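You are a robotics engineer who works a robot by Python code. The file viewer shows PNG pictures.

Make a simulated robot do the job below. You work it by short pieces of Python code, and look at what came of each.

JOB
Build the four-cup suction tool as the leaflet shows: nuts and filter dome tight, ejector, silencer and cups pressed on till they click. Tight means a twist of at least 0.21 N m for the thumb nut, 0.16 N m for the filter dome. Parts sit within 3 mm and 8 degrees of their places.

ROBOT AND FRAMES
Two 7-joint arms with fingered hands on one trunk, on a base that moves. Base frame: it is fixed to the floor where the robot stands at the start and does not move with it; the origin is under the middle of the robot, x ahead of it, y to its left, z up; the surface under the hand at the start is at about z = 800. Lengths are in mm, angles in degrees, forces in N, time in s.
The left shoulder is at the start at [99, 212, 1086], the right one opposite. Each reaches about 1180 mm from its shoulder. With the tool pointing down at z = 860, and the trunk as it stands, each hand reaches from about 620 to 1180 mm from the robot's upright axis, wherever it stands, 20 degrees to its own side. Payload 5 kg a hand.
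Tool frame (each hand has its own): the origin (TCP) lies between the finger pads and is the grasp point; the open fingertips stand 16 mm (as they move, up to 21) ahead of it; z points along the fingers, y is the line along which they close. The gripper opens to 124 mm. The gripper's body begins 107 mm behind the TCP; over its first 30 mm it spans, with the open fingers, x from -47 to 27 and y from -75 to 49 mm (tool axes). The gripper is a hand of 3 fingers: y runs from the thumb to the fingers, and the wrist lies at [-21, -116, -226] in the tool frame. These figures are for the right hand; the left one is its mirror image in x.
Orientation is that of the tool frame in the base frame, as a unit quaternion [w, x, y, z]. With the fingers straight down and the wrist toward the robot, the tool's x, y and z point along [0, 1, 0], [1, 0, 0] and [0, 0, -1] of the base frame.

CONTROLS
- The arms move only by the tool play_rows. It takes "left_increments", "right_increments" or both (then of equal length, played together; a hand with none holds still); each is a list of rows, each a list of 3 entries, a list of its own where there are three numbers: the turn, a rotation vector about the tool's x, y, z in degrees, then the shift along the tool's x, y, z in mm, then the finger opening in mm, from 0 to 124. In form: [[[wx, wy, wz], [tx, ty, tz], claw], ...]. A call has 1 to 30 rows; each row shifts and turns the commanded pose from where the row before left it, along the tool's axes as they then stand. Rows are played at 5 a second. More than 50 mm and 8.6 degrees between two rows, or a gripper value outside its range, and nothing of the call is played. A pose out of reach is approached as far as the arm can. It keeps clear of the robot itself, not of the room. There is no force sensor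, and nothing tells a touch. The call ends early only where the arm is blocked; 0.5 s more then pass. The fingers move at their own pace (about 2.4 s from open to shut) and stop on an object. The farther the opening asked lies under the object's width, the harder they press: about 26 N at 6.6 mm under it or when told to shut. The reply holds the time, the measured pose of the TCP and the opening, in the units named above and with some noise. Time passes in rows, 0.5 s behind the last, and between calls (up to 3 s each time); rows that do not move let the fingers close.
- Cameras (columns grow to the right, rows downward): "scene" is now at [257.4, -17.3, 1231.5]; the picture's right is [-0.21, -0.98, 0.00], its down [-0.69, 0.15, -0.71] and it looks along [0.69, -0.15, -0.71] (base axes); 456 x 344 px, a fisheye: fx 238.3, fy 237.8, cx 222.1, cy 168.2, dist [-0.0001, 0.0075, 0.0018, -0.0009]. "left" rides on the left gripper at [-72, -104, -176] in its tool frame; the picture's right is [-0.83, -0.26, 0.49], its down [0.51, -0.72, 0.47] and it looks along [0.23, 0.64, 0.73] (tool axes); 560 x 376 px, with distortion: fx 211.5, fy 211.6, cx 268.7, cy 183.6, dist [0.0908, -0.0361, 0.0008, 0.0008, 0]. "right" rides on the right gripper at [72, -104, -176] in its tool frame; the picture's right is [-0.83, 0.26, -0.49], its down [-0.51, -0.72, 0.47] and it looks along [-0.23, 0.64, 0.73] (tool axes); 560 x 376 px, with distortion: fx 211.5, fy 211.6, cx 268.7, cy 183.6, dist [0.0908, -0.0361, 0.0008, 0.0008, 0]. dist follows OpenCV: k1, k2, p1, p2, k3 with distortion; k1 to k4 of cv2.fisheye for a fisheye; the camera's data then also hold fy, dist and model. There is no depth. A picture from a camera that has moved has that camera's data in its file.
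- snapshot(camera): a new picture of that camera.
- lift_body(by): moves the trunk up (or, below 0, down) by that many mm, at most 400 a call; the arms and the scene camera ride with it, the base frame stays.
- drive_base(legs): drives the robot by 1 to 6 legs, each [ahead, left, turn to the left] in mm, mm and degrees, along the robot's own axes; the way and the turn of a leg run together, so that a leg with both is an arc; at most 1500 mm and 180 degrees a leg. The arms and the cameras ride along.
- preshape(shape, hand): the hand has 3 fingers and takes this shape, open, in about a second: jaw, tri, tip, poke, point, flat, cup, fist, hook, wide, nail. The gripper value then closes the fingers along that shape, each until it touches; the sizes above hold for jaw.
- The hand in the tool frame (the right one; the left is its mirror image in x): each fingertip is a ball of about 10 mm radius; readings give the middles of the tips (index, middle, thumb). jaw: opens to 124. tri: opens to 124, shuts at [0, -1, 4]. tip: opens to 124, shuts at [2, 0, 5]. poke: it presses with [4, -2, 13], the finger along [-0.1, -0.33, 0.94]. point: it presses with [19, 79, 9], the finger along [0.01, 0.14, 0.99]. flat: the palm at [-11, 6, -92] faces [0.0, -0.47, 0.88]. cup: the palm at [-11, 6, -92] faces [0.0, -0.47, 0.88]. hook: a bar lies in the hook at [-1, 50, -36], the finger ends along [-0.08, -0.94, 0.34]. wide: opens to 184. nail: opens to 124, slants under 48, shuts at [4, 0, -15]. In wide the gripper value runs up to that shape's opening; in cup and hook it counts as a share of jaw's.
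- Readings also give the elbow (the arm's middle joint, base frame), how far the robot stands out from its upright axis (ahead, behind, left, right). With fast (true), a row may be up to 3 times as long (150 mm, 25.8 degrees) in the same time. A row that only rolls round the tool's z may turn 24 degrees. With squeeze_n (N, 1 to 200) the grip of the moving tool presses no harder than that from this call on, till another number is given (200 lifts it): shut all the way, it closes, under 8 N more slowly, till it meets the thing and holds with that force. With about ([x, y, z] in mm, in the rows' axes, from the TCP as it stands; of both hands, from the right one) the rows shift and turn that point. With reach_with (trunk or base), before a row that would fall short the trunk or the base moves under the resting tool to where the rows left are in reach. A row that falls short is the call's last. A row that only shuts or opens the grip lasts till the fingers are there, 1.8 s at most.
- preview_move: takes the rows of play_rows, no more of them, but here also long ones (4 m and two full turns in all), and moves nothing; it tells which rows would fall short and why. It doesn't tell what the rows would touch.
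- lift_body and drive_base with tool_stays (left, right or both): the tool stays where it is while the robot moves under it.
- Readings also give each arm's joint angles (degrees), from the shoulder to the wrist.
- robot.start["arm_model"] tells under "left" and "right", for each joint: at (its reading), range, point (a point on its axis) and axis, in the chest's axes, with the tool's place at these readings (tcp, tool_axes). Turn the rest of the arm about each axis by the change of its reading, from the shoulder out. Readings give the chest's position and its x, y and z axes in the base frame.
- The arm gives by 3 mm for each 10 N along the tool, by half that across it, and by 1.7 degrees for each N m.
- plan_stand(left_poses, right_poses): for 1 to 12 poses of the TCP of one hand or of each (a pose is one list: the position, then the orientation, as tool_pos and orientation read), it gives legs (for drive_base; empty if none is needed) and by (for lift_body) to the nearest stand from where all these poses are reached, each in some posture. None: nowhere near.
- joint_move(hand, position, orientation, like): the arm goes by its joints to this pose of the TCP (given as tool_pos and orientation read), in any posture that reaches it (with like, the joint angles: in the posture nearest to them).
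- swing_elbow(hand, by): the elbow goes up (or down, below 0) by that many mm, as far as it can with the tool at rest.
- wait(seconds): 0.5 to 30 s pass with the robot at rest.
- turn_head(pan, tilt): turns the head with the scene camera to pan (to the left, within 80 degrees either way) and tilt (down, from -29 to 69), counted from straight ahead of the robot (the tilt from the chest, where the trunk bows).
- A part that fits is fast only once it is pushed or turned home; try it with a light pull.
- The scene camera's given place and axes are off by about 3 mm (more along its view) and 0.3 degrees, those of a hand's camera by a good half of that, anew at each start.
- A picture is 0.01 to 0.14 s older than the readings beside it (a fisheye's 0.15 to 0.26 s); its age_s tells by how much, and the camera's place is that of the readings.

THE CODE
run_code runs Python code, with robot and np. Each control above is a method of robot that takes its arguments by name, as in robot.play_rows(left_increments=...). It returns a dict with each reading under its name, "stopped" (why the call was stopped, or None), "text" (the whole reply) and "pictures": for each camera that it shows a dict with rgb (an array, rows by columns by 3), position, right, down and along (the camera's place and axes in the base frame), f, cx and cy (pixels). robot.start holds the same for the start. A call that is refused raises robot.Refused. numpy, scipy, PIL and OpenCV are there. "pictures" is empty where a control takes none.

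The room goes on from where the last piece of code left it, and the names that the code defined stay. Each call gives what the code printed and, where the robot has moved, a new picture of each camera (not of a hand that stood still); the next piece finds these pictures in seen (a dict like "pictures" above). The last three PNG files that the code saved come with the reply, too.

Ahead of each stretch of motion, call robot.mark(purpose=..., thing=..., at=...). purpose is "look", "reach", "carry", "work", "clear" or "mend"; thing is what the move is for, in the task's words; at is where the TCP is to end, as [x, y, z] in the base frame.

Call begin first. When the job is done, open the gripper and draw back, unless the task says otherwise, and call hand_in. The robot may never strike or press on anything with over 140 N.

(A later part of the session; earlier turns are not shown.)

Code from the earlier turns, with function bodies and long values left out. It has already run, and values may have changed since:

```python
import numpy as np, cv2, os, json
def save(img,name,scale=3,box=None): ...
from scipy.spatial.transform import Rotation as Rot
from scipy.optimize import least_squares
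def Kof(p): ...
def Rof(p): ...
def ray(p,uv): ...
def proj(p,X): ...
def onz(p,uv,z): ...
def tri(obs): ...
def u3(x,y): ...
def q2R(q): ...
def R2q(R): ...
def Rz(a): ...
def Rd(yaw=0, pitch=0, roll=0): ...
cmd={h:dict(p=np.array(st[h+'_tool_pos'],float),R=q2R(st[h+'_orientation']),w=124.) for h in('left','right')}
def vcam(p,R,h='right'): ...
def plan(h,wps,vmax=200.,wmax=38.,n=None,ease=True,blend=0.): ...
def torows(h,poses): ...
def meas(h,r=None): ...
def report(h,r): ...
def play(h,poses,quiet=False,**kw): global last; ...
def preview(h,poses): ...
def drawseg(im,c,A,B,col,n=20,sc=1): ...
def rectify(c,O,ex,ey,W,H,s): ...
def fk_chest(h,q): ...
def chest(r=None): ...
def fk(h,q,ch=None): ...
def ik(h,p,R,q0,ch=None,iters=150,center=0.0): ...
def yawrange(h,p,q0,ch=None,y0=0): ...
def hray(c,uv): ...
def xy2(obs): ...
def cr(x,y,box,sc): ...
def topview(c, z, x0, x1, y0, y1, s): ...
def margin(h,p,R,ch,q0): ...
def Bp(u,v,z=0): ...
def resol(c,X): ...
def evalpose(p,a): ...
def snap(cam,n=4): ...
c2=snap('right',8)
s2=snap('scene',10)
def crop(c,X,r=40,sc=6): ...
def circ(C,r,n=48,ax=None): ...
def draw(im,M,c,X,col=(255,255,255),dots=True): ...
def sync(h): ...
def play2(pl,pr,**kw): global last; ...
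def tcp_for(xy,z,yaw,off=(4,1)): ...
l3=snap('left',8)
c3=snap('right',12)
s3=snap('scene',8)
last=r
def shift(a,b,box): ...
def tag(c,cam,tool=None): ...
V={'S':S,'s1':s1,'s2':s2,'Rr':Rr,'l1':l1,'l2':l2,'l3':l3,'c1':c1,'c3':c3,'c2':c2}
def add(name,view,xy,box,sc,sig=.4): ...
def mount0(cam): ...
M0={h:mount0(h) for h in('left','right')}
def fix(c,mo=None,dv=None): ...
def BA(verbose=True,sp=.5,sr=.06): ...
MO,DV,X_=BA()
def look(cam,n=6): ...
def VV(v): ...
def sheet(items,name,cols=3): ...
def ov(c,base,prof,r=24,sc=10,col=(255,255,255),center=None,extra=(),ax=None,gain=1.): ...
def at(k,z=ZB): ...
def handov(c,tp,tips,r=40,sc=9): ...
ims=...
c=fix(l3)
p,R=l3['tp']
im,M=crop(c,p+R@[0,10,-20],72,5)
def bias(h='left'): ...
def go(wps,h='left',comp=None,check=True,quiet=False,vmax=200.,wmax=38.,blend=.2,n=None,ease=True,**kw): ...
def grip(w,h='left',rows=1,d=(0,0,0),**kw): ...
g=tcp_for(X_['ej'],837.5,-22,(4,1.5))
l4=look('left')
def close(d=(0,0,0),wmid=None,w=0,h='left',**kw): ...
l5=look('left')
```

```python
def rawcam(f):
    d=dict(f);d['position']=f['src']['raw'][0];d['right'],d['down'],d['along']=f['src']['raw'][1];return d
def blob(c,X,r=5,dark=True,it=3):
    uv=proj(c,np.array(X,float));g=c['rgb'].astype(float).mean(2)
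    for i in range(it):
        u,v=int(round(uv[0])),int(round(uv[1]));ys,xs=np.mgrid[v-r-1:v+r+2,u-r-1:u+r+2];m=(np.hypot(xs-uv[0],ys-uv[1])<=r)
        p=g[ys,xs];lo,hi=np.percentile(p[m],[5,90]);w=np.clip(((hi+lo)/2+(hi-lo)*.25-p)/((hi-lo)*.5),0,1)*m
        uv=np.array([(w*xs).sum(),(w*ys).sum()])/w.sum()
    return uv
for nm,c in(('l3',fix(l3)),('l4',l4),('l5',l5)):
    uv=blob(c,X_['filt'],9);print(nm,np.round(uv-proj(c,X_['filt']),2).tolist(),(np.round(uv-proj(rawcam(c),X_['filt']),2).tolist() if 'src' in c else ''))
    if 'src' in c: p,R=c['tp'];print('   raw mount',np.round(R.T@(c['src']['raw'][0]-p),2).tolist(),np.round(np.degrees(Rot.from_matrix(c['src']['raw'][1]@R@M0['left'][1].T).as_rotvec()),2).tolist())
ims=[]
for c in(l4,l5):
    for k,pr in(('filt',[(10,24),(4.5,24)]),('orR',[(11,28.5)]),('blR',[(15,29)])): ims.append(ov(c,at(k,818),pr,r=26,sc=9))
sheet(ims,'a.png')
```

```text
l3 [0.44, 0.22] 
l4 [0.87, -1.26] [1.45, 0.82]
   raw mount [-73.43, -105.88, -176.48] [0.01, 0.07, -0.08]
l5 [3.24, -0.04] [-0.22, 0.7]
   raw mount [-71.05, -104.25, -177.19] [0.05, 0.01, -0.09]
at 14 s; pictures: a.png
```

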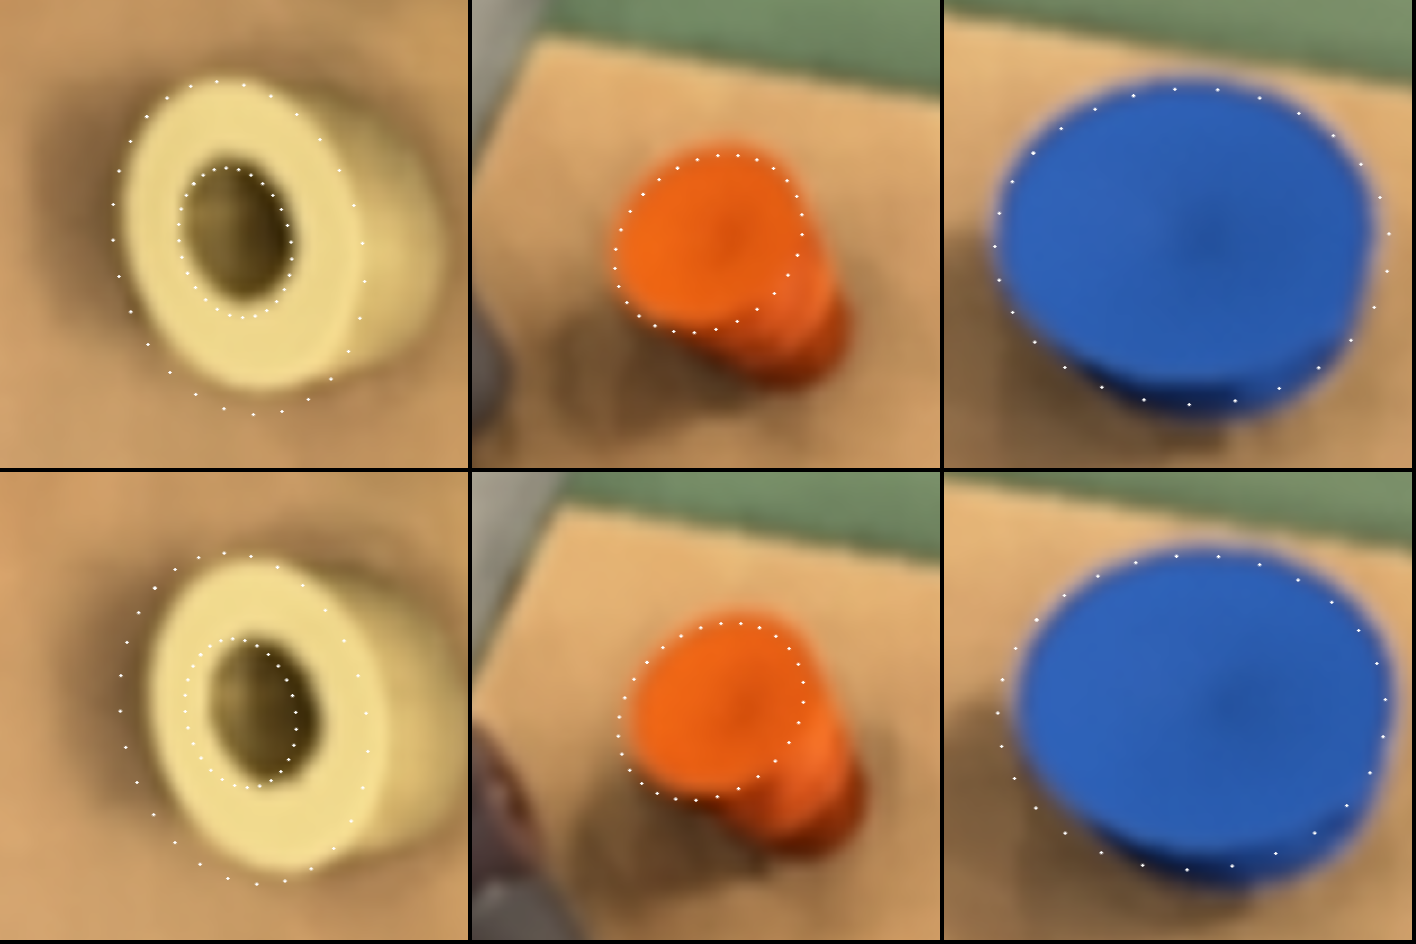

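```python
def track(ca,cb,X,r=12):
    # pixel of X in cb, given its projection in ca (small view change)
    ua=proj(ca,X);ub=proj(cb,X)
    pa=cv2.getRectSubPix(ca['rgb'].astype(np.float32)[...,0]*.5+ca['rgb'].astype(np.float32)[...,2]*.5,(2*r+1,2*r+1),tuple(map(float,ua)))
    gb=cb['rgb'].astype(np.float32)[...,0]*.5+cb['rgb'].astype(np.float32)[...,2]*.5
    W=np.array([[1,0,ub[0]-r],[0,1,ub[1]-r]],np.float32)
    cc,W=cv2.findTransformECC(pa,gb,W,cv2.MOTION_TRANSLATION,(3,100,1e-6),None,1);return W[:,2]+r
def posecam(p,R,cam='left',rgb=None):
    c=dict(V['l3'] if cam=='left' else V['c3']);c['tp']=(np.array(p,float),R);c['rgb']=rgb;return fix(c)
def pnp(c,Xs,uvs,sp=2.,sr=.3,sig=.3):
    src=dict(c)
    f=lambda d:np.r_[d/[sp,sp,sp,sr,sr,sr],((proj(fix(src,None,d),np.array(Xs))-np.array(uvs))/sig).ravel()]
    s=least_squares(f,np.zeros(6),loss='soft_l1',f_scale=2);return s.x,fix(src,None,s.x),(s.fun[6:]*sig).reshape(-1,2)
pts=[X_['filt'],X_['orR'],X_['blR'],X_['dome'],X_['smallFR'],X_['smallBR'],X_['bigBR'],onz(l4,(377,95),801),np.array([853,-20.5,865])]
uvs=[track(l4,l5,x,18) for x in pts[:-1]]
c=dict(l5);c['tp']=l4['tp'];d,cc,e=pnp(c,pts[:-1],uvs,5,1);print(np.round(d,2).tolist(),np.round(e,2).tolist())
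print('readings',l5['tp'][0]-l4['tp'][0],np.round(np.degrees(Rot.from_matrix(l5['tp'][1]@l4['tp'][1].T).as_rotvec()),2).tolist(),'raw cam',l5['src']['raw'][0]-l4['src']['raw'][0],'true cam',cc['position']-l4['position'])
```

```text
[-1.02, -1.29, -1.64, -0.03, -0.01, -0.04] [[0.1, 0.06], [-0.51, 0.11], [-0.04, -0.03], [0.11, -0.16], [0.12, 0.01], [0.18, -0.05], [-0.09, 0.06], [0.03, 0.0]]
readings [-2.5 -2.1 -1.7] [0.0, 0.0, 0.0] raw cam [-0.1 -0.5 -1. ] true cam [-1.1 -1.1 -1.6]
at 14 s; pictures: none, as the robot has not moved
```

```python
_go=go
def go(wps,comp=(0,0,0),**kw): return _go(wps,comp=comp,**kw)
def look(cam,n=6,usecmd=True):
    c=snap(cam,n);c['cam']=cam
    c['raw']=(c['position'].copy(),Rof(c).copy())
    if cam!='scene':
        p,R=meas(cam);t,Mm=M0[cam]
        R2=Rof(c).T@Mm;p2=c['position']-R2@t
        ps=[p,p2];Rs=[R,R2]
        if usecmd: ps.append(cmd[cam]['p']+CB[cam]);
        c['tp']=(np.mean(ps,axis=0),Rot.from_matrix(Rs).mean().as_matrix());c['reads']=(p,p2,cmd[cam]['p'].copy())
    f=fix(c);f['src']=c;return f
CB={'left':np.array([-1.,0.,0.]),'right':np.array([-1.,-.5,-1.])}
p0=cmd['left']['p'].copy()
hv=tcp_for(X_['eh'],910,-22,(3.3,2.5));print(p0,hv)
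robot.mark(purpose='carry',thing='ejector',at=(hv-[0,0,22]).round().tolist())
r=go([(p0+[0,0,22],None),(p0+[-4,-2,50],None),((950,-20,935),None),((835,-150,955),None),(hv+[0,15,35],None),(hv,None)],vmax=190,blend=.18)
l6=look('left');c6=look('right',12);print(l6['src']['reads'],last['left_fingertips'])
EJ=[(10.5,0),(10.5,23),(4,29),(4.5,-10)]
p,R=l6['tp'];est=p+R@[3.3,2.5,20]
sheet([ov(l6,est,EJ,r=45,sc=9,extra=[(X_['eh'],[(5.5,0)],(0,255,0))]),ov(c6,est,EJ,r=32,sc=13,extra=[(X_['eh'],[(5.5,0)],(0,255,0))])],'a.png',2)
```

```text
[1033.3   35.4  837.1] [ 808.  -418.9  910. ]
t=18.0 rows 19 pos [ 807.  -419.6  909.4] miss [-1.  -0.7 -0.6] bias [-1.  -0.7 -0.6] rot [-0.16, 0.03, -0.02] w 11.1 None J [105, 6, -55, 88, 39, -92, 39]
(array([ 807. , -419.6,  909.4]), array([ 806.4, -418.9,  909.6]), array([ 808. , -418.9,  910. ])) [[-8.6, 9.5, 4.0], [15.7, 15.0, 5.1], [-0.7, -17.7, 2.8]]
at 18 s; pictures: scene, left, a.png
```

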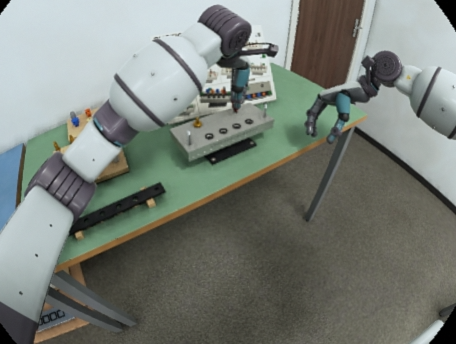

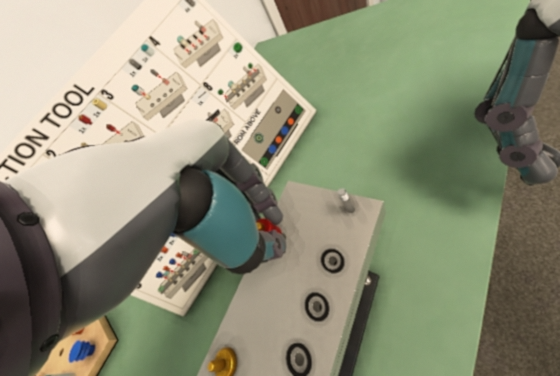

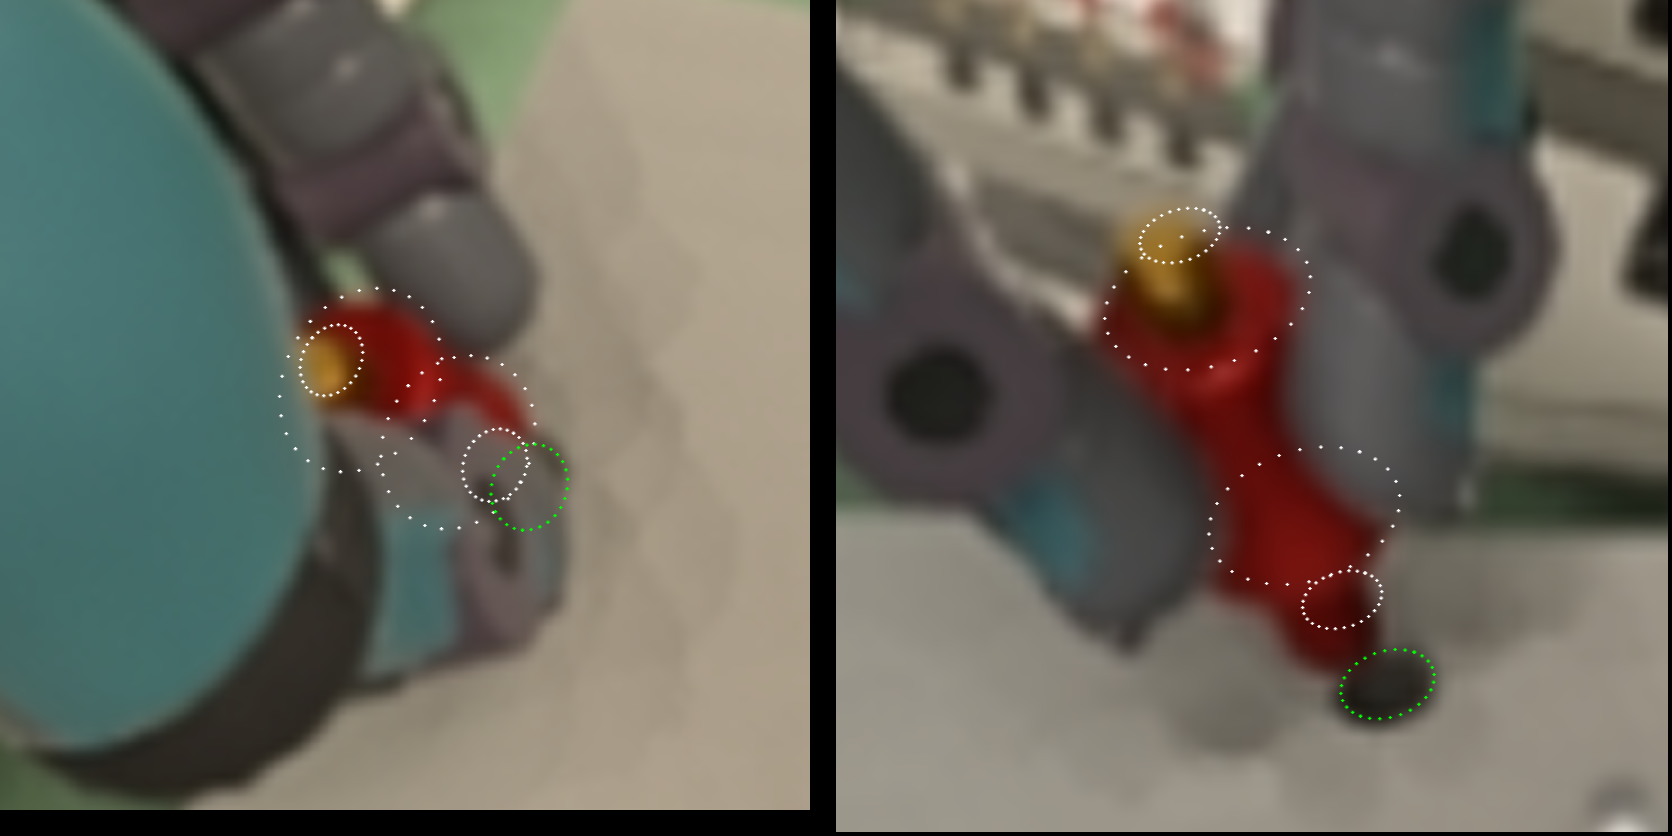

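```python
from scipy.ndimage import map_coordinates, gaussian_filter
def sample(c,uv):
    if '_f' not in c or c.get('_fid')!=id(c['rgb']): c['_f']=[gaussian_filter(c['rgb'][...,k].astype(float),.5) for k in range(3)];c['_fid']=id(c['rgb'])
    return np.stack([map_coordinates(f,[uv[...,1],uv[...,0]],order=3,mode='nearest') for f in c['_f']],-1)
def infront(c,X):
    cc=(np.array(X)-c['position'])@Rof(c).T;uv=proj(c,X)
    return (cc[...,2]>20)&(np.hypot(cc[...,0],cc[...,1])<1.6*cc[...,2])&(uv[...,0]>5)&(uv[...,0]<c['rgb'].shape[1]-6)&(uv[...,1]>5)&(uv[...,1]<c['rgb'].shape[0]-6)
def ringuv(c,X):
    X=np.array(X,float)
    for it in range(4):
        xs,ys=np.meshgrid(np.arange(-15,15.1,.4),np.arange(-15,15.1,.4));rr=np.hypot(xs,ys)
        G=X+np.stack([xs,ys,0*xs],-1);g=sample(c,proj(c,G)).mean(-1)
        hi=np.median(g[(rr>13.5)&(rr<15)]);lo=np.percentile(g,5);w=np.clip((.65*hi+.35*lo-g)/(.45*(hi-lo)),0,1)
        th=np.arctan2(ys,xs);k=((th+np.pi)/(2*np.pi)*24).astype(int)%24;m=(rr>6.8)&(rr<14)
        rad=np.array([(w*rr/rr*1)[m&(k==i)].sum() and (w*m*(k==i)).sum()/((w/np.maximum(rr,.1))*m*(k==i)).sum() for i in range(24)]);a=(np.arange(24)+.5)/24*2*np.pi-np.pi
        A=np.c_[np.cos(a),np.sin(a),np.ones(24)];s=np.linalg.lstsq(A,rad,rcond=None)[0];X=X+[s[0],s[1],0]
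    return proj(c,X),s[2],np.std(A@s-rad)
def edgepts(c,A,B,n=24,rng_=3.,minc=12):
    t=np.linspace(.06,.94,n)[:,None];X=np.array(A)+(np.array(B)-A)*t;ok=infront(c,X);X=X[ok]
    if len(X)==0: return X,np.zeros((0,2)),np.zeros((0,2))
    d=(np.array(B)-A)/np.linalg.norm(np.array(B)-A);uv=proj(c,X);tg=proj(c,X+d)-uv;tg/=np.linalg.norm(tg,axis=1,keepdims=True);nr=np.c_[-tg[:,1],tg[:,0]]
    s=np.arange(-rng_-1,rng_+1.01,.1);pr=np.mean([sample(c,uv[:,None]+nr[:,None]*s[None,:,None]+tg[:,None]*k) for k in(-1.5,0,1.5)],0)
    g=np.linalg.norm(pr[:,20:]-pr[:,:-20],axis=2);i=g.argmax(1);so=s[10:-10][i];ok=(g.max(1)>minc)&(i>1)&(i<g.shape[1]-2)
    return X[ok],(uv+nr*so[:,None])[ok],nr[ok]
for v,c in(('c3',VV('c3')),('c1',VV('c1')),('l6',l6),('c6',c6)):
    for k in('r1','r2','r3','r4'):
        X=X_[k].copy();X[2]=869
        if infront(c,circ(X,14)).all():
            uv,r_,e=ringuv(c,X);print(v,k,np.round(uv,2).tolist(),onz(c,uv,869),round(r_,2),round(e,2))
save(l6['rgb'],'a.png',6,(190,170,400,376))
save(c6['rgb'],'b.png',16,(165,30,245,95))
```

```text
c3 r1 [109.41, 105.62] [ 708.8 -320.2  869. ] 9.35 0.3
c3 r2 [136.45, 107.03] [ 723.7 -359.7  869. ] 9.3 0.26
c3 r3 [164.17, 108.46] [ 738.7 -399.1  869. ] 9.27 0.21
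c3 r4 [192.57, 109.96] [ 753.5 -438.6  869. ] 9.27 0.13
c1 r4 [67.4, 319.61] [ 754.  -439.1  869. ] 9.18 0.07
l6 r3 [316.11, 305.96] [ 739.4 -399.8  869. ] 9.38 0.04
l6 r4 [331.79, 260.15] [ 754.7 -439.4  869. ] 9.37 0.04
c6 r1 [109.36, 105.75] [ 708.4 -320.7  869. ] 9.31 0.32
c6 r2 [136.39, 107.22] [ 723.2 -360.1  869. ] 9.27 0.27
c6 r3 [164.12, 108.64] [ 738.2 -399.4  869. ] 9.27 0.17
c6 r4 [192.52, 110.15] [ 753.  -438.9  869. ] 9.27 0.11
at 18 s; pictures: a.png, b.png
```

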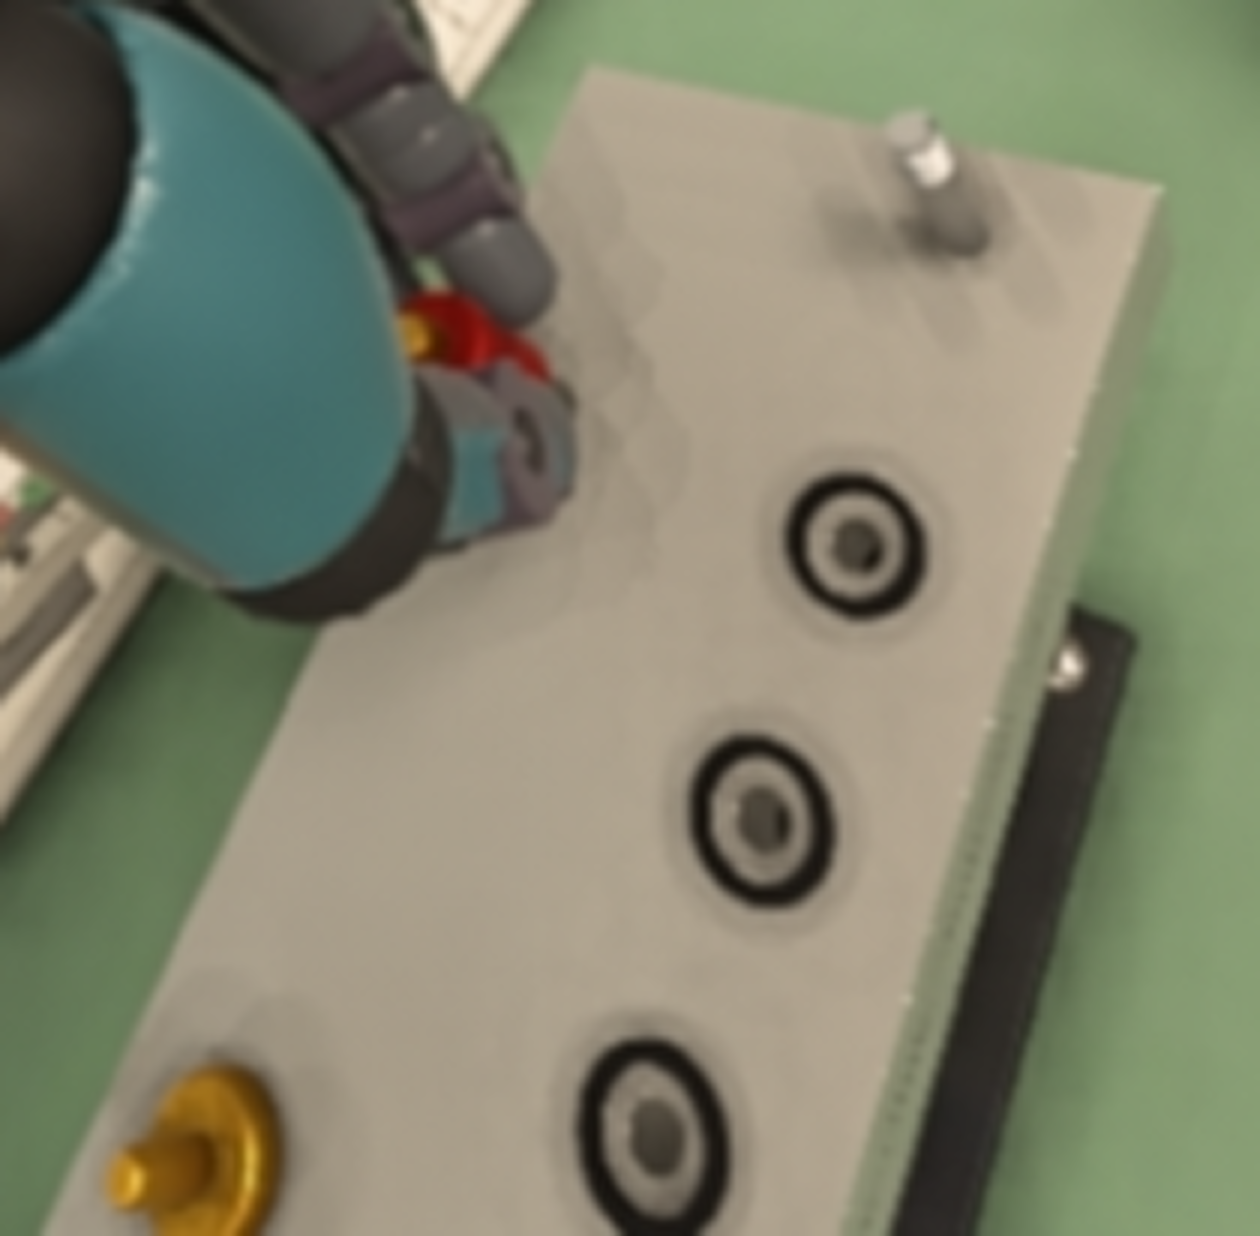

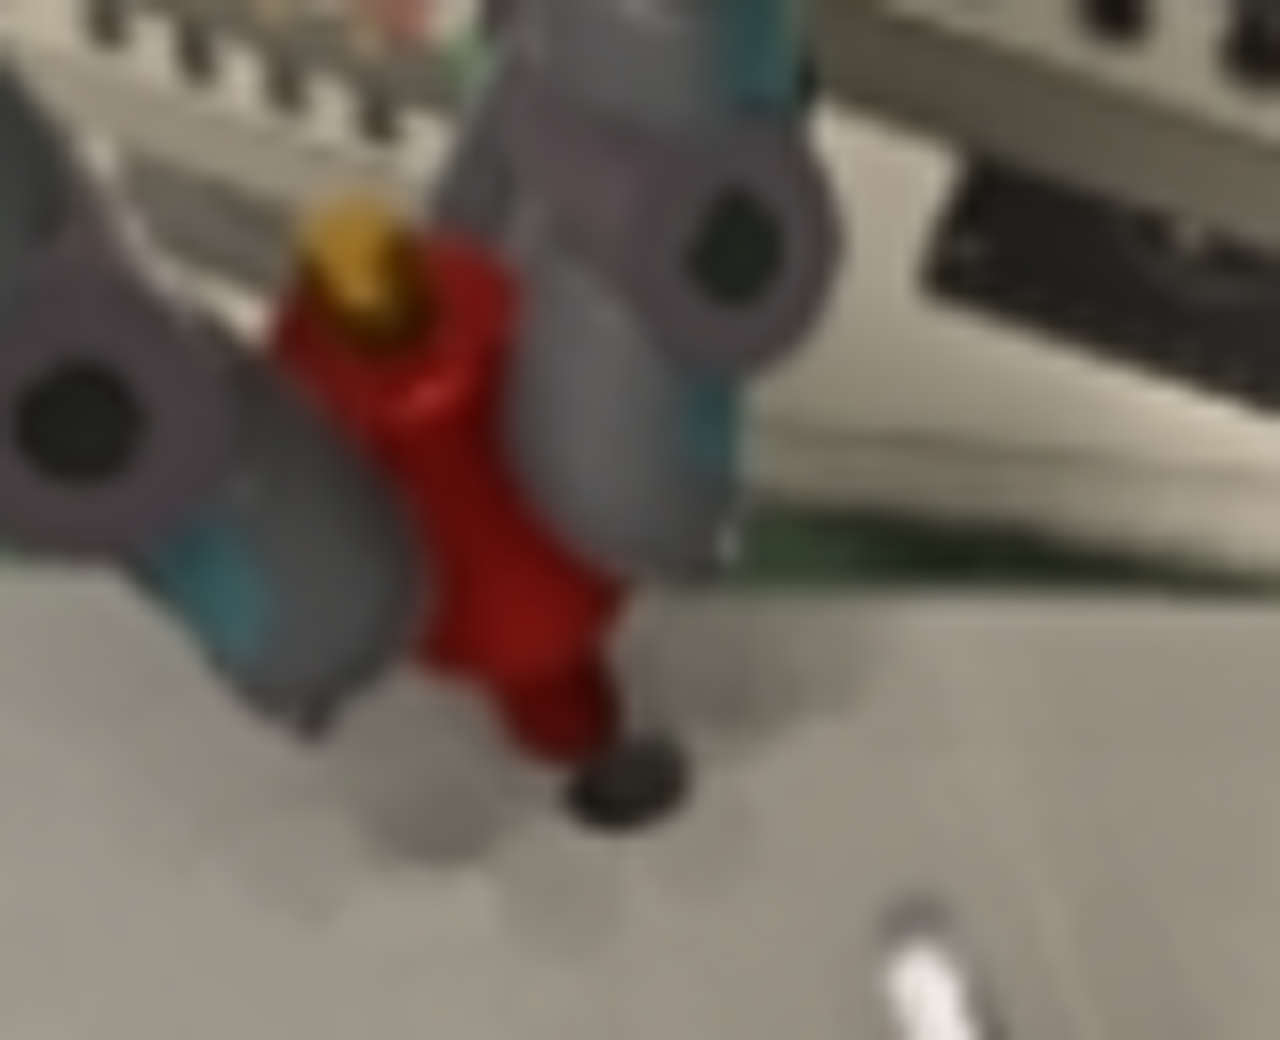

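```python
BM=dict(x=731.4,y=-379.7,a=20.8,z=868.,pitch=42.2,u0=-134.,u1=134.,v0=-25.,v1=87.)
def Bp(u,v,z=0,m=None):
    m=m or BM;a=np.radians(m['a']);return np.array([m['x']+u*np.sin(a)+v*np.cos(a),m['y']-u*np.cos(a)+v*np.sin(a),m['z']+z])
def Buv(X):
    a=np.radians(BM['a']);d=np.array(X)-[BM['x'],BM['y'],BM['z']];return np.array([d[0]*np.sin(a)-d[1]*np.cos(a),d[0]*np.cos(a)+d[1]*np.sin(a),d[2]])
for k in('kBL','kBR','kFL','kFR','eh'): print(k,Buv(X_[k]))
def bedges(m=None):
    m=m or BM;c=[Bp(m[a],m[b],0,m) for a,b in(('u0','v0'),('u1','v0'),('u1','v1'),('u0','v1'))];return [(c[i],c[(i+1)%4]) for i in range(4)]
def bobs(c,rings=(0,1,2,3),rng_=3.):
    ro=[];eo=[]
    for i in rings:
        X=Bp((i-1.5)*BM['pitch'],0,1)
        if infront(c,circ(X,13)).all():
            try:
                uv,r_,e=ringuv(c,X)
                if e<.42 and abs(r_-9.3)<.35: ro.append((i,uv))
            except Exception: pass
    for j,(A,B) in enumerate(bedges()):
        X,uv,nr=edgepts(c,A,B,40 if j%2==0 else 20,rng_)
        if len(X): eo.append((j,((X-A)@(B-A))/((B-A)@(B-A)),uv,nr))
    return ro,eo
def bres(c,ob,m=None):
    m=m or BM;ro,eo=ob;out=[(proj(c,Bp((i-1.5)*m['pitch'],0,1,m))-uv)/.12 for i,uv in ro];E=bedges(m)
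    for j,t,uv,nr in eo:
        A,B=E[j];out.append(((proj(c,A+t[:,None]*(B-A))-uv)*nr).sum(1)/.35)
    return np.concatenate(out)
BM.update(u0=float(np.mean([Buv(X_['kBL'])[0],Buv(X_['kFL'])[0]])),u1=float(np.mean([Buv(X_['kBR'])[0],Buv(X_['kFR'])[0]])),v0=float(np.mean([Buv(X_['kFL'])[1],Buv(X_['kFR'])[1]])),v1=float(np.mean([Buv(X_['kBL'])[1],Buv(X_['kBR'])[1]])))
V['l6']=l6['src'];V['c6']=c6['src']
vs=['c1','c3','l6','c6','Rr'];cs={v:VV(v) for v in vs};obs={v:bobs(cs[v]) for v in vs};ks=list(BM)
def f(x):
    m=dict(zip(ks,x[:9]));out=[]
    for i,v in enumerate(vs):
        d=x[9+6*i:15+6*i];out.append(d/np.array([.6,.6,.6,.1,.1,.1] if v=='l6' else [1.2,1.2,1.2,.15,.15,.15]));out.append(bres(fix(V[v],MO,d),obs[v],m))
    return np.concatenate(out)
s=least_squares(f,np.r_[[BM[k] for k in ks],np.zeros(6*len(vs))],loss='cauchy',f_scale=1.5)
BM=dict(zip(ks,map(float,s.x[:9])));print({k:round(v,2) for k,v in BM.items()})
for i,v in enumerate(vs):
    DV[v]=s.x[9+6*i:15+6*i];e=bres(VV(v),obs[v]);print(v,np.round(DV[v],2).tolist(),len(e),(np.abs(e)<1.5).mean().round(2),len(obs[v][0]))
def reg(c,rings=(0,1,2,3),verbose=True):
    src=c['src'] if 'src' in c else c;d=np.zeros(6) if src['cam']=='left' else DV['c6'].copy();d0=d.copy()
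    sg=np.array([.8,.8,.8,.1,.1,.1])
    for rg in(3.,2.):
        ob=bobs(fix(src,MO,d),rings,rg)
        s=least_squares(lambda d:np.r_[(d-d0)/sg,bres(fix(src,MO,d),ob)],d,loss='cauchy',f_scale=1.5);d=s.x
    e=s.fun[6:]
    if verbose: print('reg',src['cam'],np.round(d-d0,2).tolist(),'n',len(e),'in',int((np.abs(e)<1.5).sum()),'rings',len(ob[0]))
    f=fix(src,MO,d);f['src']=src
    if 'tp' in src: f['tp']=(src['tp'][0]+d[:3],Rot.from_rotvec(np.radians(d[3:])).as_matrix()@src['tp'][1])
    return f
l6r=reg(l6);c6r=reg(c6)
eh,e=tri([(VV('c1'),blob(VV('c1'),X_['eh'],12)),(VV('c3'),blob(VV('c3'),X_['eh'],6))]);print('eh',eh,e,Buv(eh),Buv(onz(VV('c3'),blob(VV('c3'),X_['eh'],6),BM['z'])),Buv(onz(VV('c1'),blob(VV('c1'),X_['eh'],12),BM['z'])))
X,e=tri([(VV('l6'),cr(124,1181,(190,170),6)),(VV('c3'),cr(566,156,(35,40),7))]);print('post',X,e,Buv(X))
X,e=tri([(VV('l6'),cr(911,129,(190,170),6)),(VV('c3'),cr(1310,332,(35,40),7)),(VV('c1'),cr(872,765,(0,190),6))]);print('studR',X,e,Buv(X))
```

```text
kBL [-134.4   86.     0.5]
kBR [134.9  87.9  -0.7]
kFL [-134.3  -24.9   -0.1]
kFR [135.8 -25.1  -0.5]
eh [63.2 61.8  0. ]
{'x': 731.39, 'y': -380.03, 'a': 20.8, 'z': 868.51, 'pitch': 42.1, 'u0': -135.12, 'u1': 135.32, 'v0': -25.5, 'v1': 88.16}
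c1 [-1.24, -0.33, 0.47, -0.07, 0.04, -0.13] 62 0.98 1
c3 [0.67, -0.17, 0.27, -0.09, -0.02, 0.08] 119 0.97 4
l6 [-0.34, 0.22, -0.86, 0.01, 0.03, -0.12] 73 0.88 2
c6 [0.98, -0.32, 1.01, -0.12, -0.05, 0.08] 120 0.94 4
Rr [0.82, -0.02, 0.35, -0.05, -0.13, 0.12] 66 0.82 1
reg left [-0.31, 0.21, -0.98, 0.01, 0.04, -0.13] n 70 in 64 rings 2
reg right [0.02, -0.06, 0.09, -0.01, 0.0, 0.01] n 119 in 115 rings 4
eh [ 811.5 -417.   868.2] [0.19, 0.1] [63.  61.8 -0.3] [63.1 61.4  0. ] [63.2 61.8  0. ]
post [ 767.1 -298.2  890.8] [0.16, 0.08] [-63.8  62.5  22.2]
studR [ 773.6 -490.9  909.5] [0.78, 0.42, 1.32] [118.6   0.1  41. ]
at 18 s; pictures: none, as the robot has not moved
```

```python
TG={'eh':Bp(63.15,61.7),'post':Bp(-63.15,61.7),'sL':Bp(-118.5,0),'sR':Bp(118.5,0)}
for i in range(4): TG['h%d'%(i+1)]=Bp((i-1.5)*BM['pitch'],0)
def axis_of(t): 
    a=np.array([np.tan(np.radians(t[0])),np.tan(np.radians(t[1])),1.]);return a/np.linalg.norm(a)
def sildist(c,base,ax,sec,uvs):
    pts=np.vstack([circ(base+ax*z,r,64,ax)[:-1] for r,z in sec]);h=cv2.convexHull(proj(c,pts).astype(np.float32)*100,returnPoints=False).ravel()
    Pp=proj(c,pts)[h];Q=np.roll(Pp,-1,0);t=Q-Pp;n=np.c_[t[:,1],-t[:,0]];n/=np.maximum(np.linalg.norm(n,axis=1,keepdims=True),1e-9)
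    if ((Pp.mean(0)-Pp)*n).sum(1).mean()>0: n=-n
    return ((np.array(uvs)[:,None]-Pp[None])*n[None]).sum(2).max(1)
def fitpart(base0,sil,pts,dims,dsd,psd=(3,3,1.),tsd=4.,t0=(0,0),verbose=True):
    """sil: (cam,lambda dims->section,[uv]); pts: (cam,lambda dims->z,uv)"""
    ks=list(dims);base0=np.array(base0,float)
    def f(x):
        D=dict(zip(ks,x[5:]));ax=axis_of(x[3:5]);out=[(x[:3]-base0)/psd,(x[3:5]-t0)/tsd,[(D[k]-dims[k])/dsd.get(k,.5) for k in ks]]
        for c,sec,uvs in sil: out.append(sildist(c,x[:3],ax,sec(D),uvs)/.4)
        for c,z,uv in pts: out.append((proj(c,x[:3]+ax*z(D))-uv)/.35)
        return np.concatenate(out)
    s=least_squares(f,np.r_[base0,t0,[dims[k] for k in ks]],loss='soft_l1',f_scale=1.5,diff_step=None,x_scale=1.)
    sd=np.sqrt(np.diag(np.linalg.inv(s.jac.T@s.jac)));D=dict(zip(ks,s.x[5:]))
    if verbose: print('base',np.round(s.x[:3],2).tolist(),'tilt',s.x[3:5],'sd',np.round(sd[:5],2).tolist(),{k:round(float(v),1) for k,v in D.items()},'res',s.fun[5+len(ks):]*.4)
    return s.x[:3],axis_of(s.x[3:5]),D
def C(box,sc): return lambda *ps:[cr(x,y,box,sc) for x,y in ps]
A=C((165,30),16);Bq=C((190,170),6)
body=lambda D:[(D['r'],0),(D['r'],D['h'])];spig=lambda D:[(D['rs'],0),(D['rs'],-D['ls'])]
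p,R=l6r['tp']
base,ax,D=fitpart(p+R@[3.3,2.5,20],[(c6r,body,A((272,345),(300,280),(470,240),(512,275),(628,595),(415,660),(455,678))),(c6r,spig,A((503,718),(555,770),(618,700),(595,755))),
  (l6r,body,Bq((430,292),(465,297),(525,340),(550,372)))],[(c6r,lambda D:D['hn'],A((355,240))[0]),(l6r,lambda D:D['hn'],Bq((411,335))[0])],dict(r=10.7,h=23,rs=5,ls=12,hn=29.5),dict(r=.4,h=1,rs=.5,ls=3,hn=1))
print('in tool',R.T@(base-p),'tip-target',base-ax*D['ls']-TG['eh'])
pr=[(D['r'],0),(D['r'],D['h']),(D['rs'],-D['ls']),(4,D['hn'])]
sheet([ov(l6r,base,pr,r=40,sc=10,ax=ax,extra=[(TG['eh'],[(5.7,0)],(0,255,0))]),ov(c6r,base,pr,r=28,sc=14,ax=ax,extra=[(TG['eh'],[(5.7,0)],(0,255,0))])],'a.png',2)
```

```text
base [809.6, -415.24, 888.37] tilt [ 0.8 -0.2] sd [0.46, 0.48, 0.48, 1.18, 1.08] {'r': 10.5, 'h': 23.6, 'rs': 5.1, 'ls': 12.8, 'hn': 30.0} res [-0.4  0.1  0.3  0.1  0.1  0.1  0.1 -0.   0.2  0.1 -0.1 -0.2 -0.3 -0.2  0.2  0.1  0.1 -0.2  0.1]
in tool [ 4.7  1.5 20.3] tip-target [-2.1  2.   7. ]
at 18 s; pictures: a.png
```

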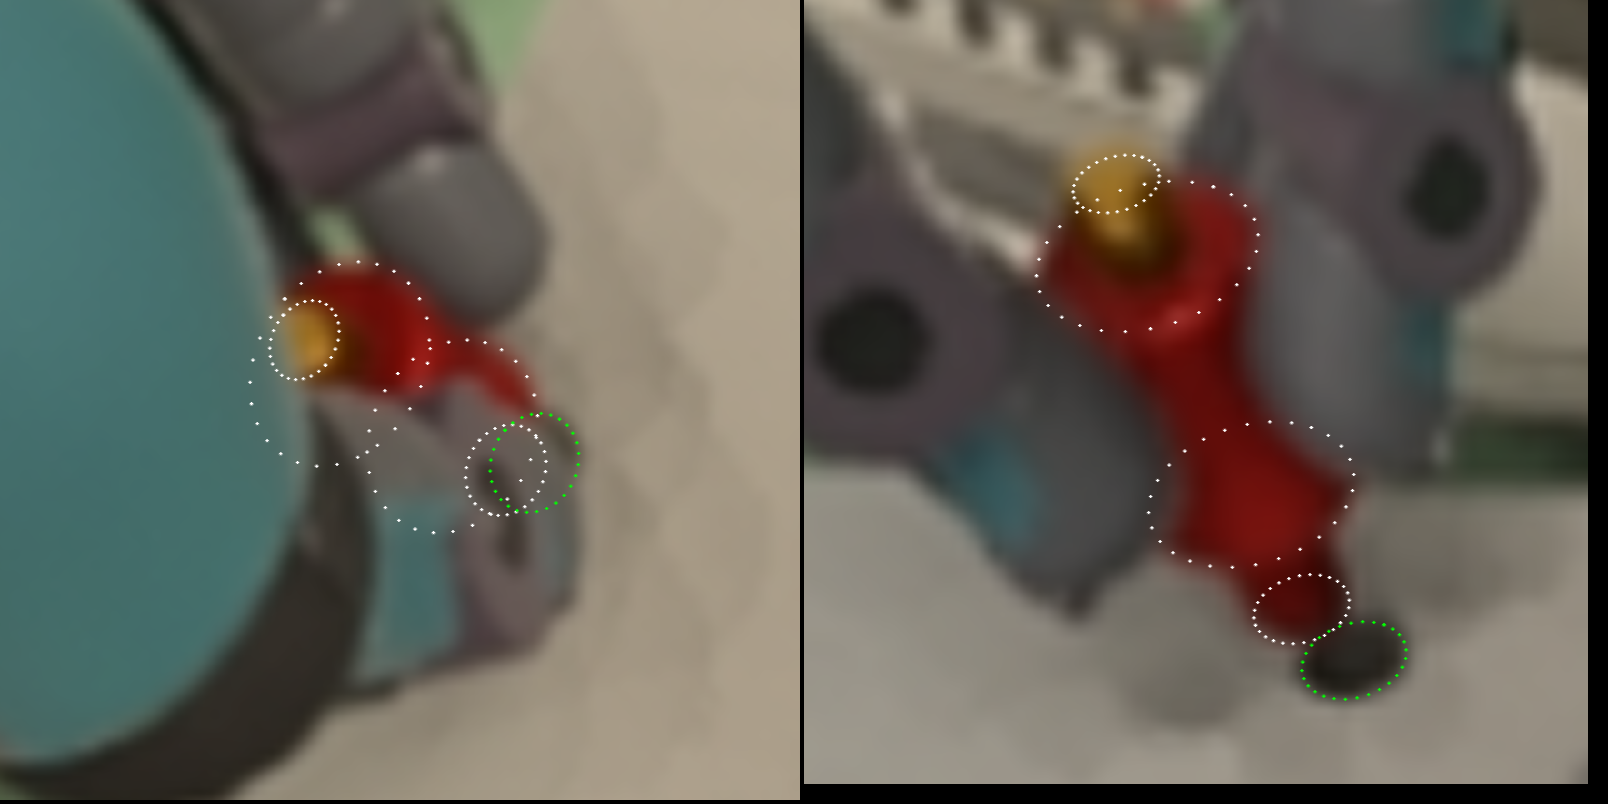

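```python
p0=cmd['left']['p'].copy();EJ=pr;ej_in=R.T@(base-p)
r=go([(p0+[2.0,-1.9,-3],None),(p0+[2.0,-1.9,-15],None)],vmax=25,blend=.05)
def both(base,prof,tgt=None,rl=40,rr=28,ax=None,rings=(0,1,2,3),name='a.png',intool=None,gain=1.):
    l=reg(look('left'),rings);c=reg(look('right',12),rings)
    if intool is not None: base=l['tp'][0]+l['tp'][1]@intool
    print('tcp',np.round(l['tp'][0],2).tolist(),'tcp-cmd',l['tp'][0]-cmd['left']['p'],'base',base,('rel tgt',base-tgt[0]) if tgt else '')
    ex_=[(tgt[0],tgt[1],(0,255,0))] if tgt else []
    sheet([ov(l,base,prof,r=rl,sc=800//(2*rl),ax=ax,extra=ex_,gain=gain),ov(c,base,prof,r=rr,sc=800//(2*rr),ax=ax,extra=ex_,gain=gain)],name,2)
    return l,c
l7,c7=both(None,EJ,(TG['eh'],[(5.7,0)]),intool=ej_in)
```

```text
t=19.7 rows 6 pos [ 809.5 -422.6  899.6] miss [-0.5 -1.8  4.6] bias [-0.5 -1.8  4.6] rot [-0.16, 0.03, -0.02] w 10.5 None J [105, 6, -56, 88, 38, -91, 39]
reg left [-0.51, 0.05, 0.4, -0.02, 0.04, -0.13] n 68 in 59 rings 2
reg right [-0.26, -0.42, -0.06, 0.02, 0.02, 0.01] n 113 in 110 rings 4
tcp [808.88, -421.58, 897.93] tcp-cmd [-1.2 -0.7  2.9] base [ 812.  -417.9  877.6] ('rel tgt', array([ 0.5, -0.7,  9.1]))
at 20 s; pictures: scene, left, a.png
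```

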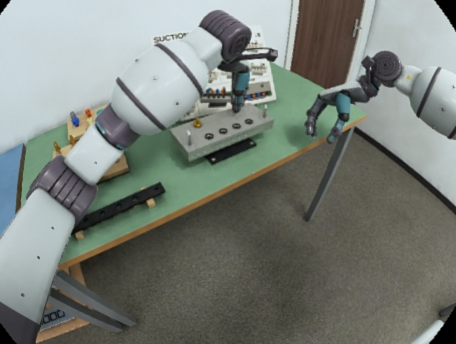

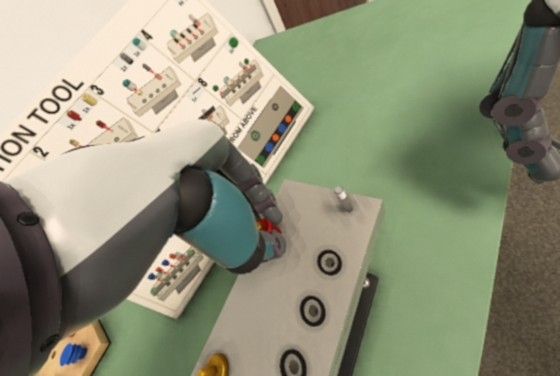

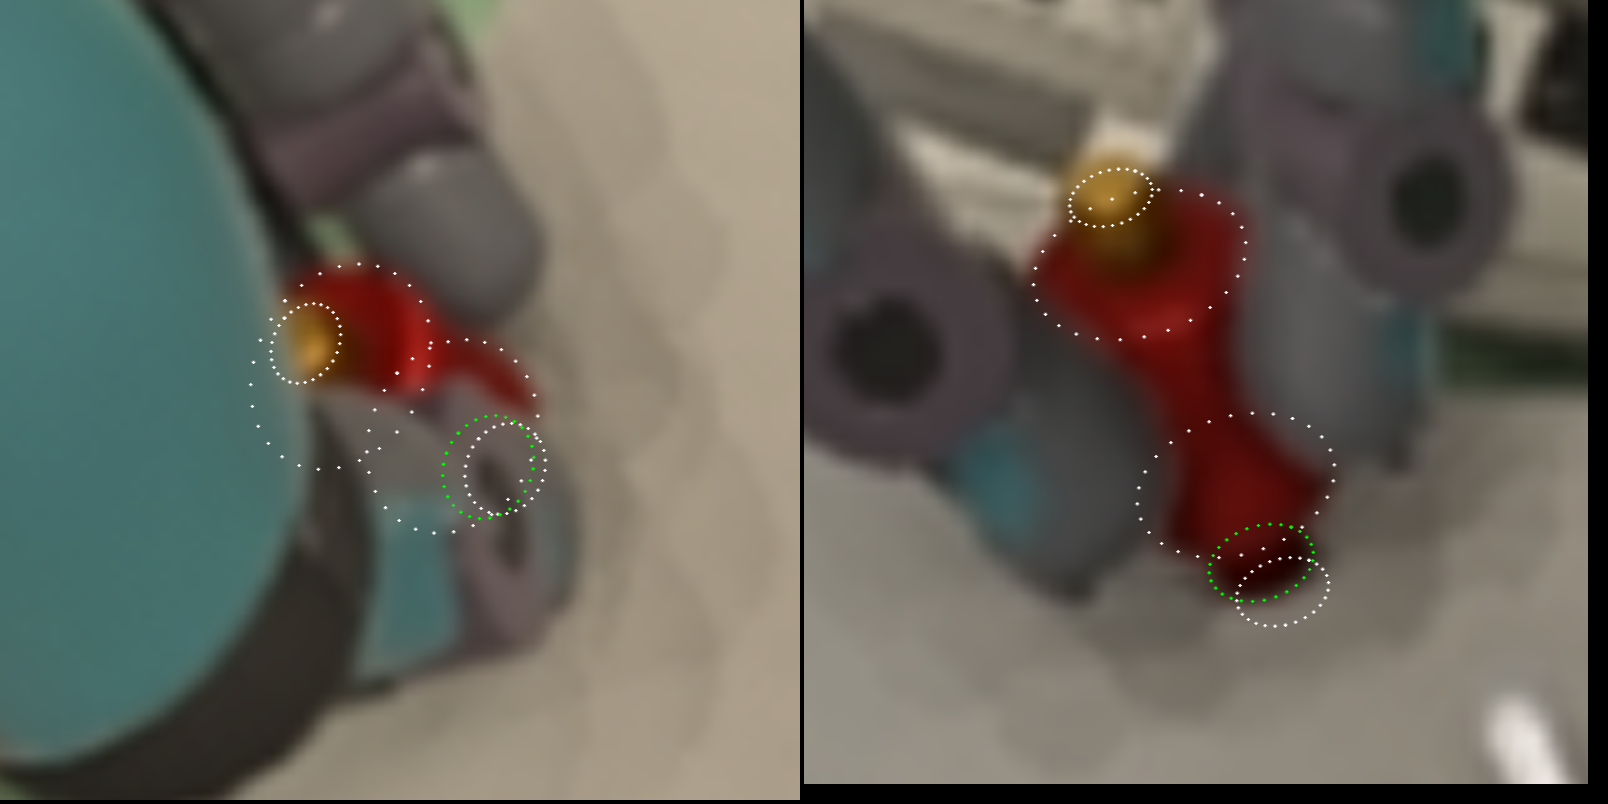

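```python
robot.mark(purpose='work',thing='ejector (press on till it clicks)',at=[809,-421,889])
p0=cmd['left']['p'].copy()
r=go([(p0+[-.4,.6,-5],None)],vmax=12)
l8,c8=both(None,EJ,(TG['eh'],[(5.7,0)]),intool=ej_in)
```

```text
t=20.9 rows 5 pos [ 807.5 -422.6  895.7] miss [-2.1 -2.4  5.7] bias [-2.1 -2.4  5.7] rot [-0.22, -0.29, -0.17] w 10.2 None J [104, 6, -56, 88, 38, -90, 39]
reg left [0.09, 0.2, 1.04, -0.04, 0.03, -0.08] n 68 in 62 rings 2
reg right [-0.25, -0.48, -0.07, 0.04, 0.04, 0.01] n 114 in 111 rings 4
tcp [808.04, -420.79, 894.61] tcp-cmd [-1.6 -0.5  4.6] base [ 811.2 -417.1  874.3] ('rel tgt', array([-0.3,  0. ,  5.8]))
at 21 s; pictures: scene, left, a.png
```

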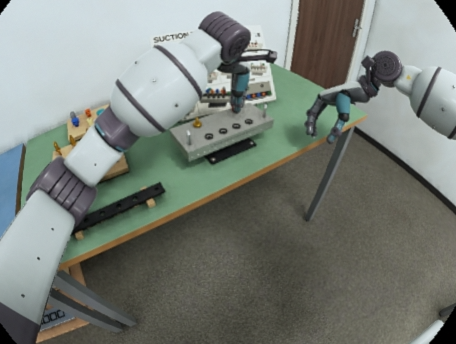

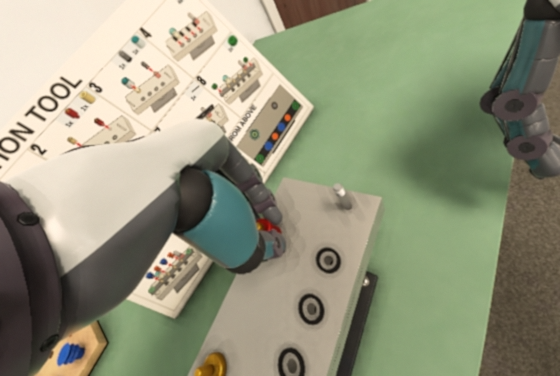

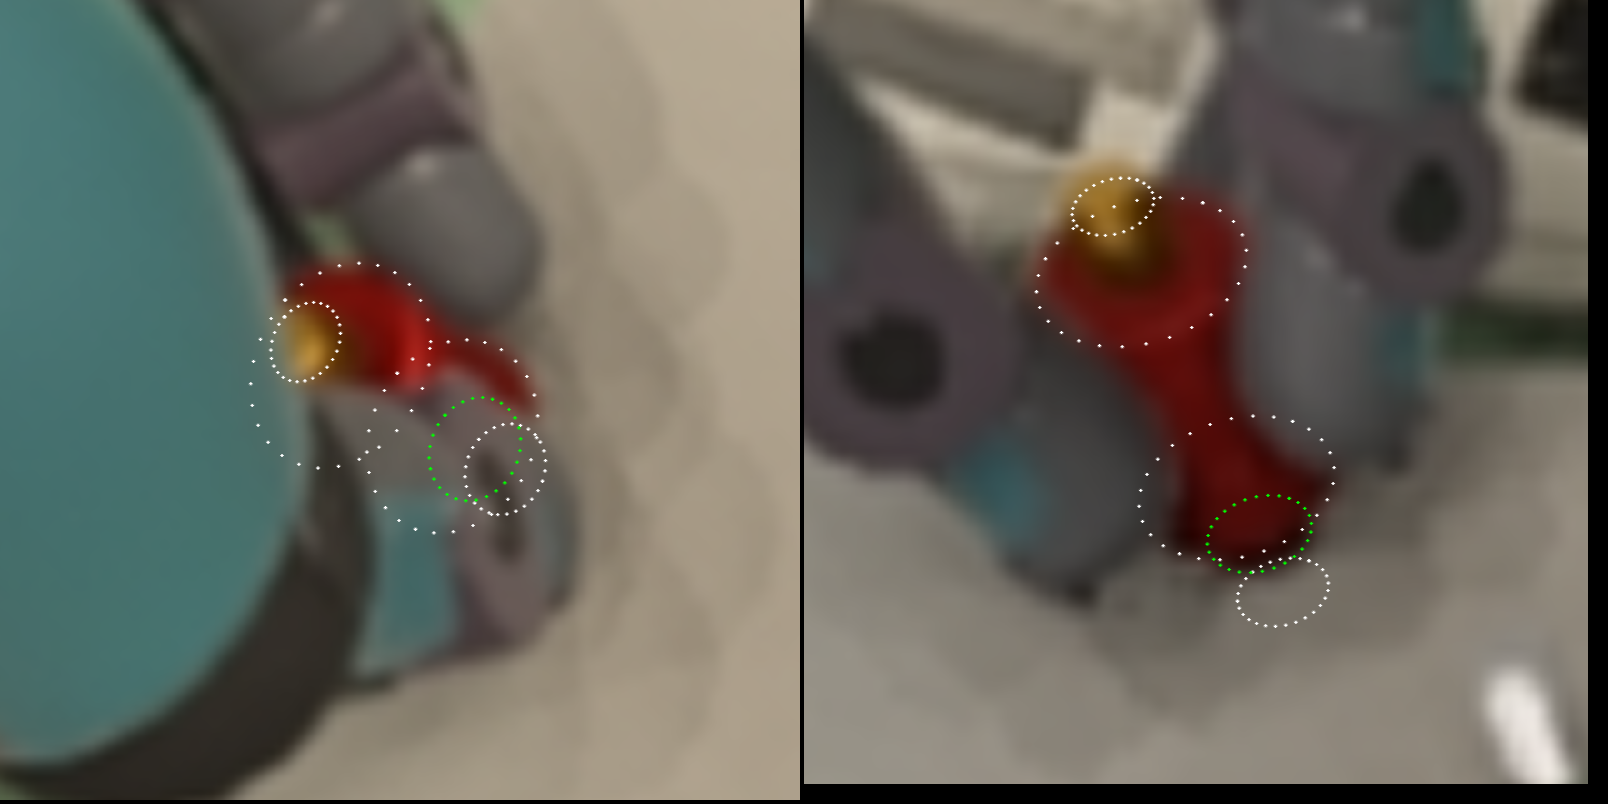

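```python
p0=cmd['left']['p'].copy()
r=go([(p0+[.2,0,-10.5],None)],vmax=14)
l9,c9=both(TG['eh'],EJ,None)
print(l9['tp'][1].T@(TG['eh']-l9['tp'][0]),last['left_fingertips'])
```

```text
t=22.2 rows 6 pos [ 809.  -422.4  889.1] miss [-0.8 -2.2  9.6] bias [-0.8 -2.2  9.6] rot [-0.25, -0.45, -0.17] w 10.5 None J [104, 6, -56, 88, 38, -90, 39]
reg left [-0.77, 0.15, 3.16, -0.04, 0.04, -0.14] n 67 in 58 rings 2
reg right [-0.38, -1.06, -0.0, 0.02, 0.02, 0.0] n 114 in 109 rings 4
tcp [807.77, -421.4, 889.04] tcp-cmd [-2.1 -1.2  9.5] base [ 811.5 -417.2  868.5] 
[ 5.4  1.7 20.5] [[-8.0, 9.1, 3.6], [16.7, 13.2, 5.0], [-0.7, -17.7, 2.8]]
at 22 s; pictures: scene, left, a.png
```

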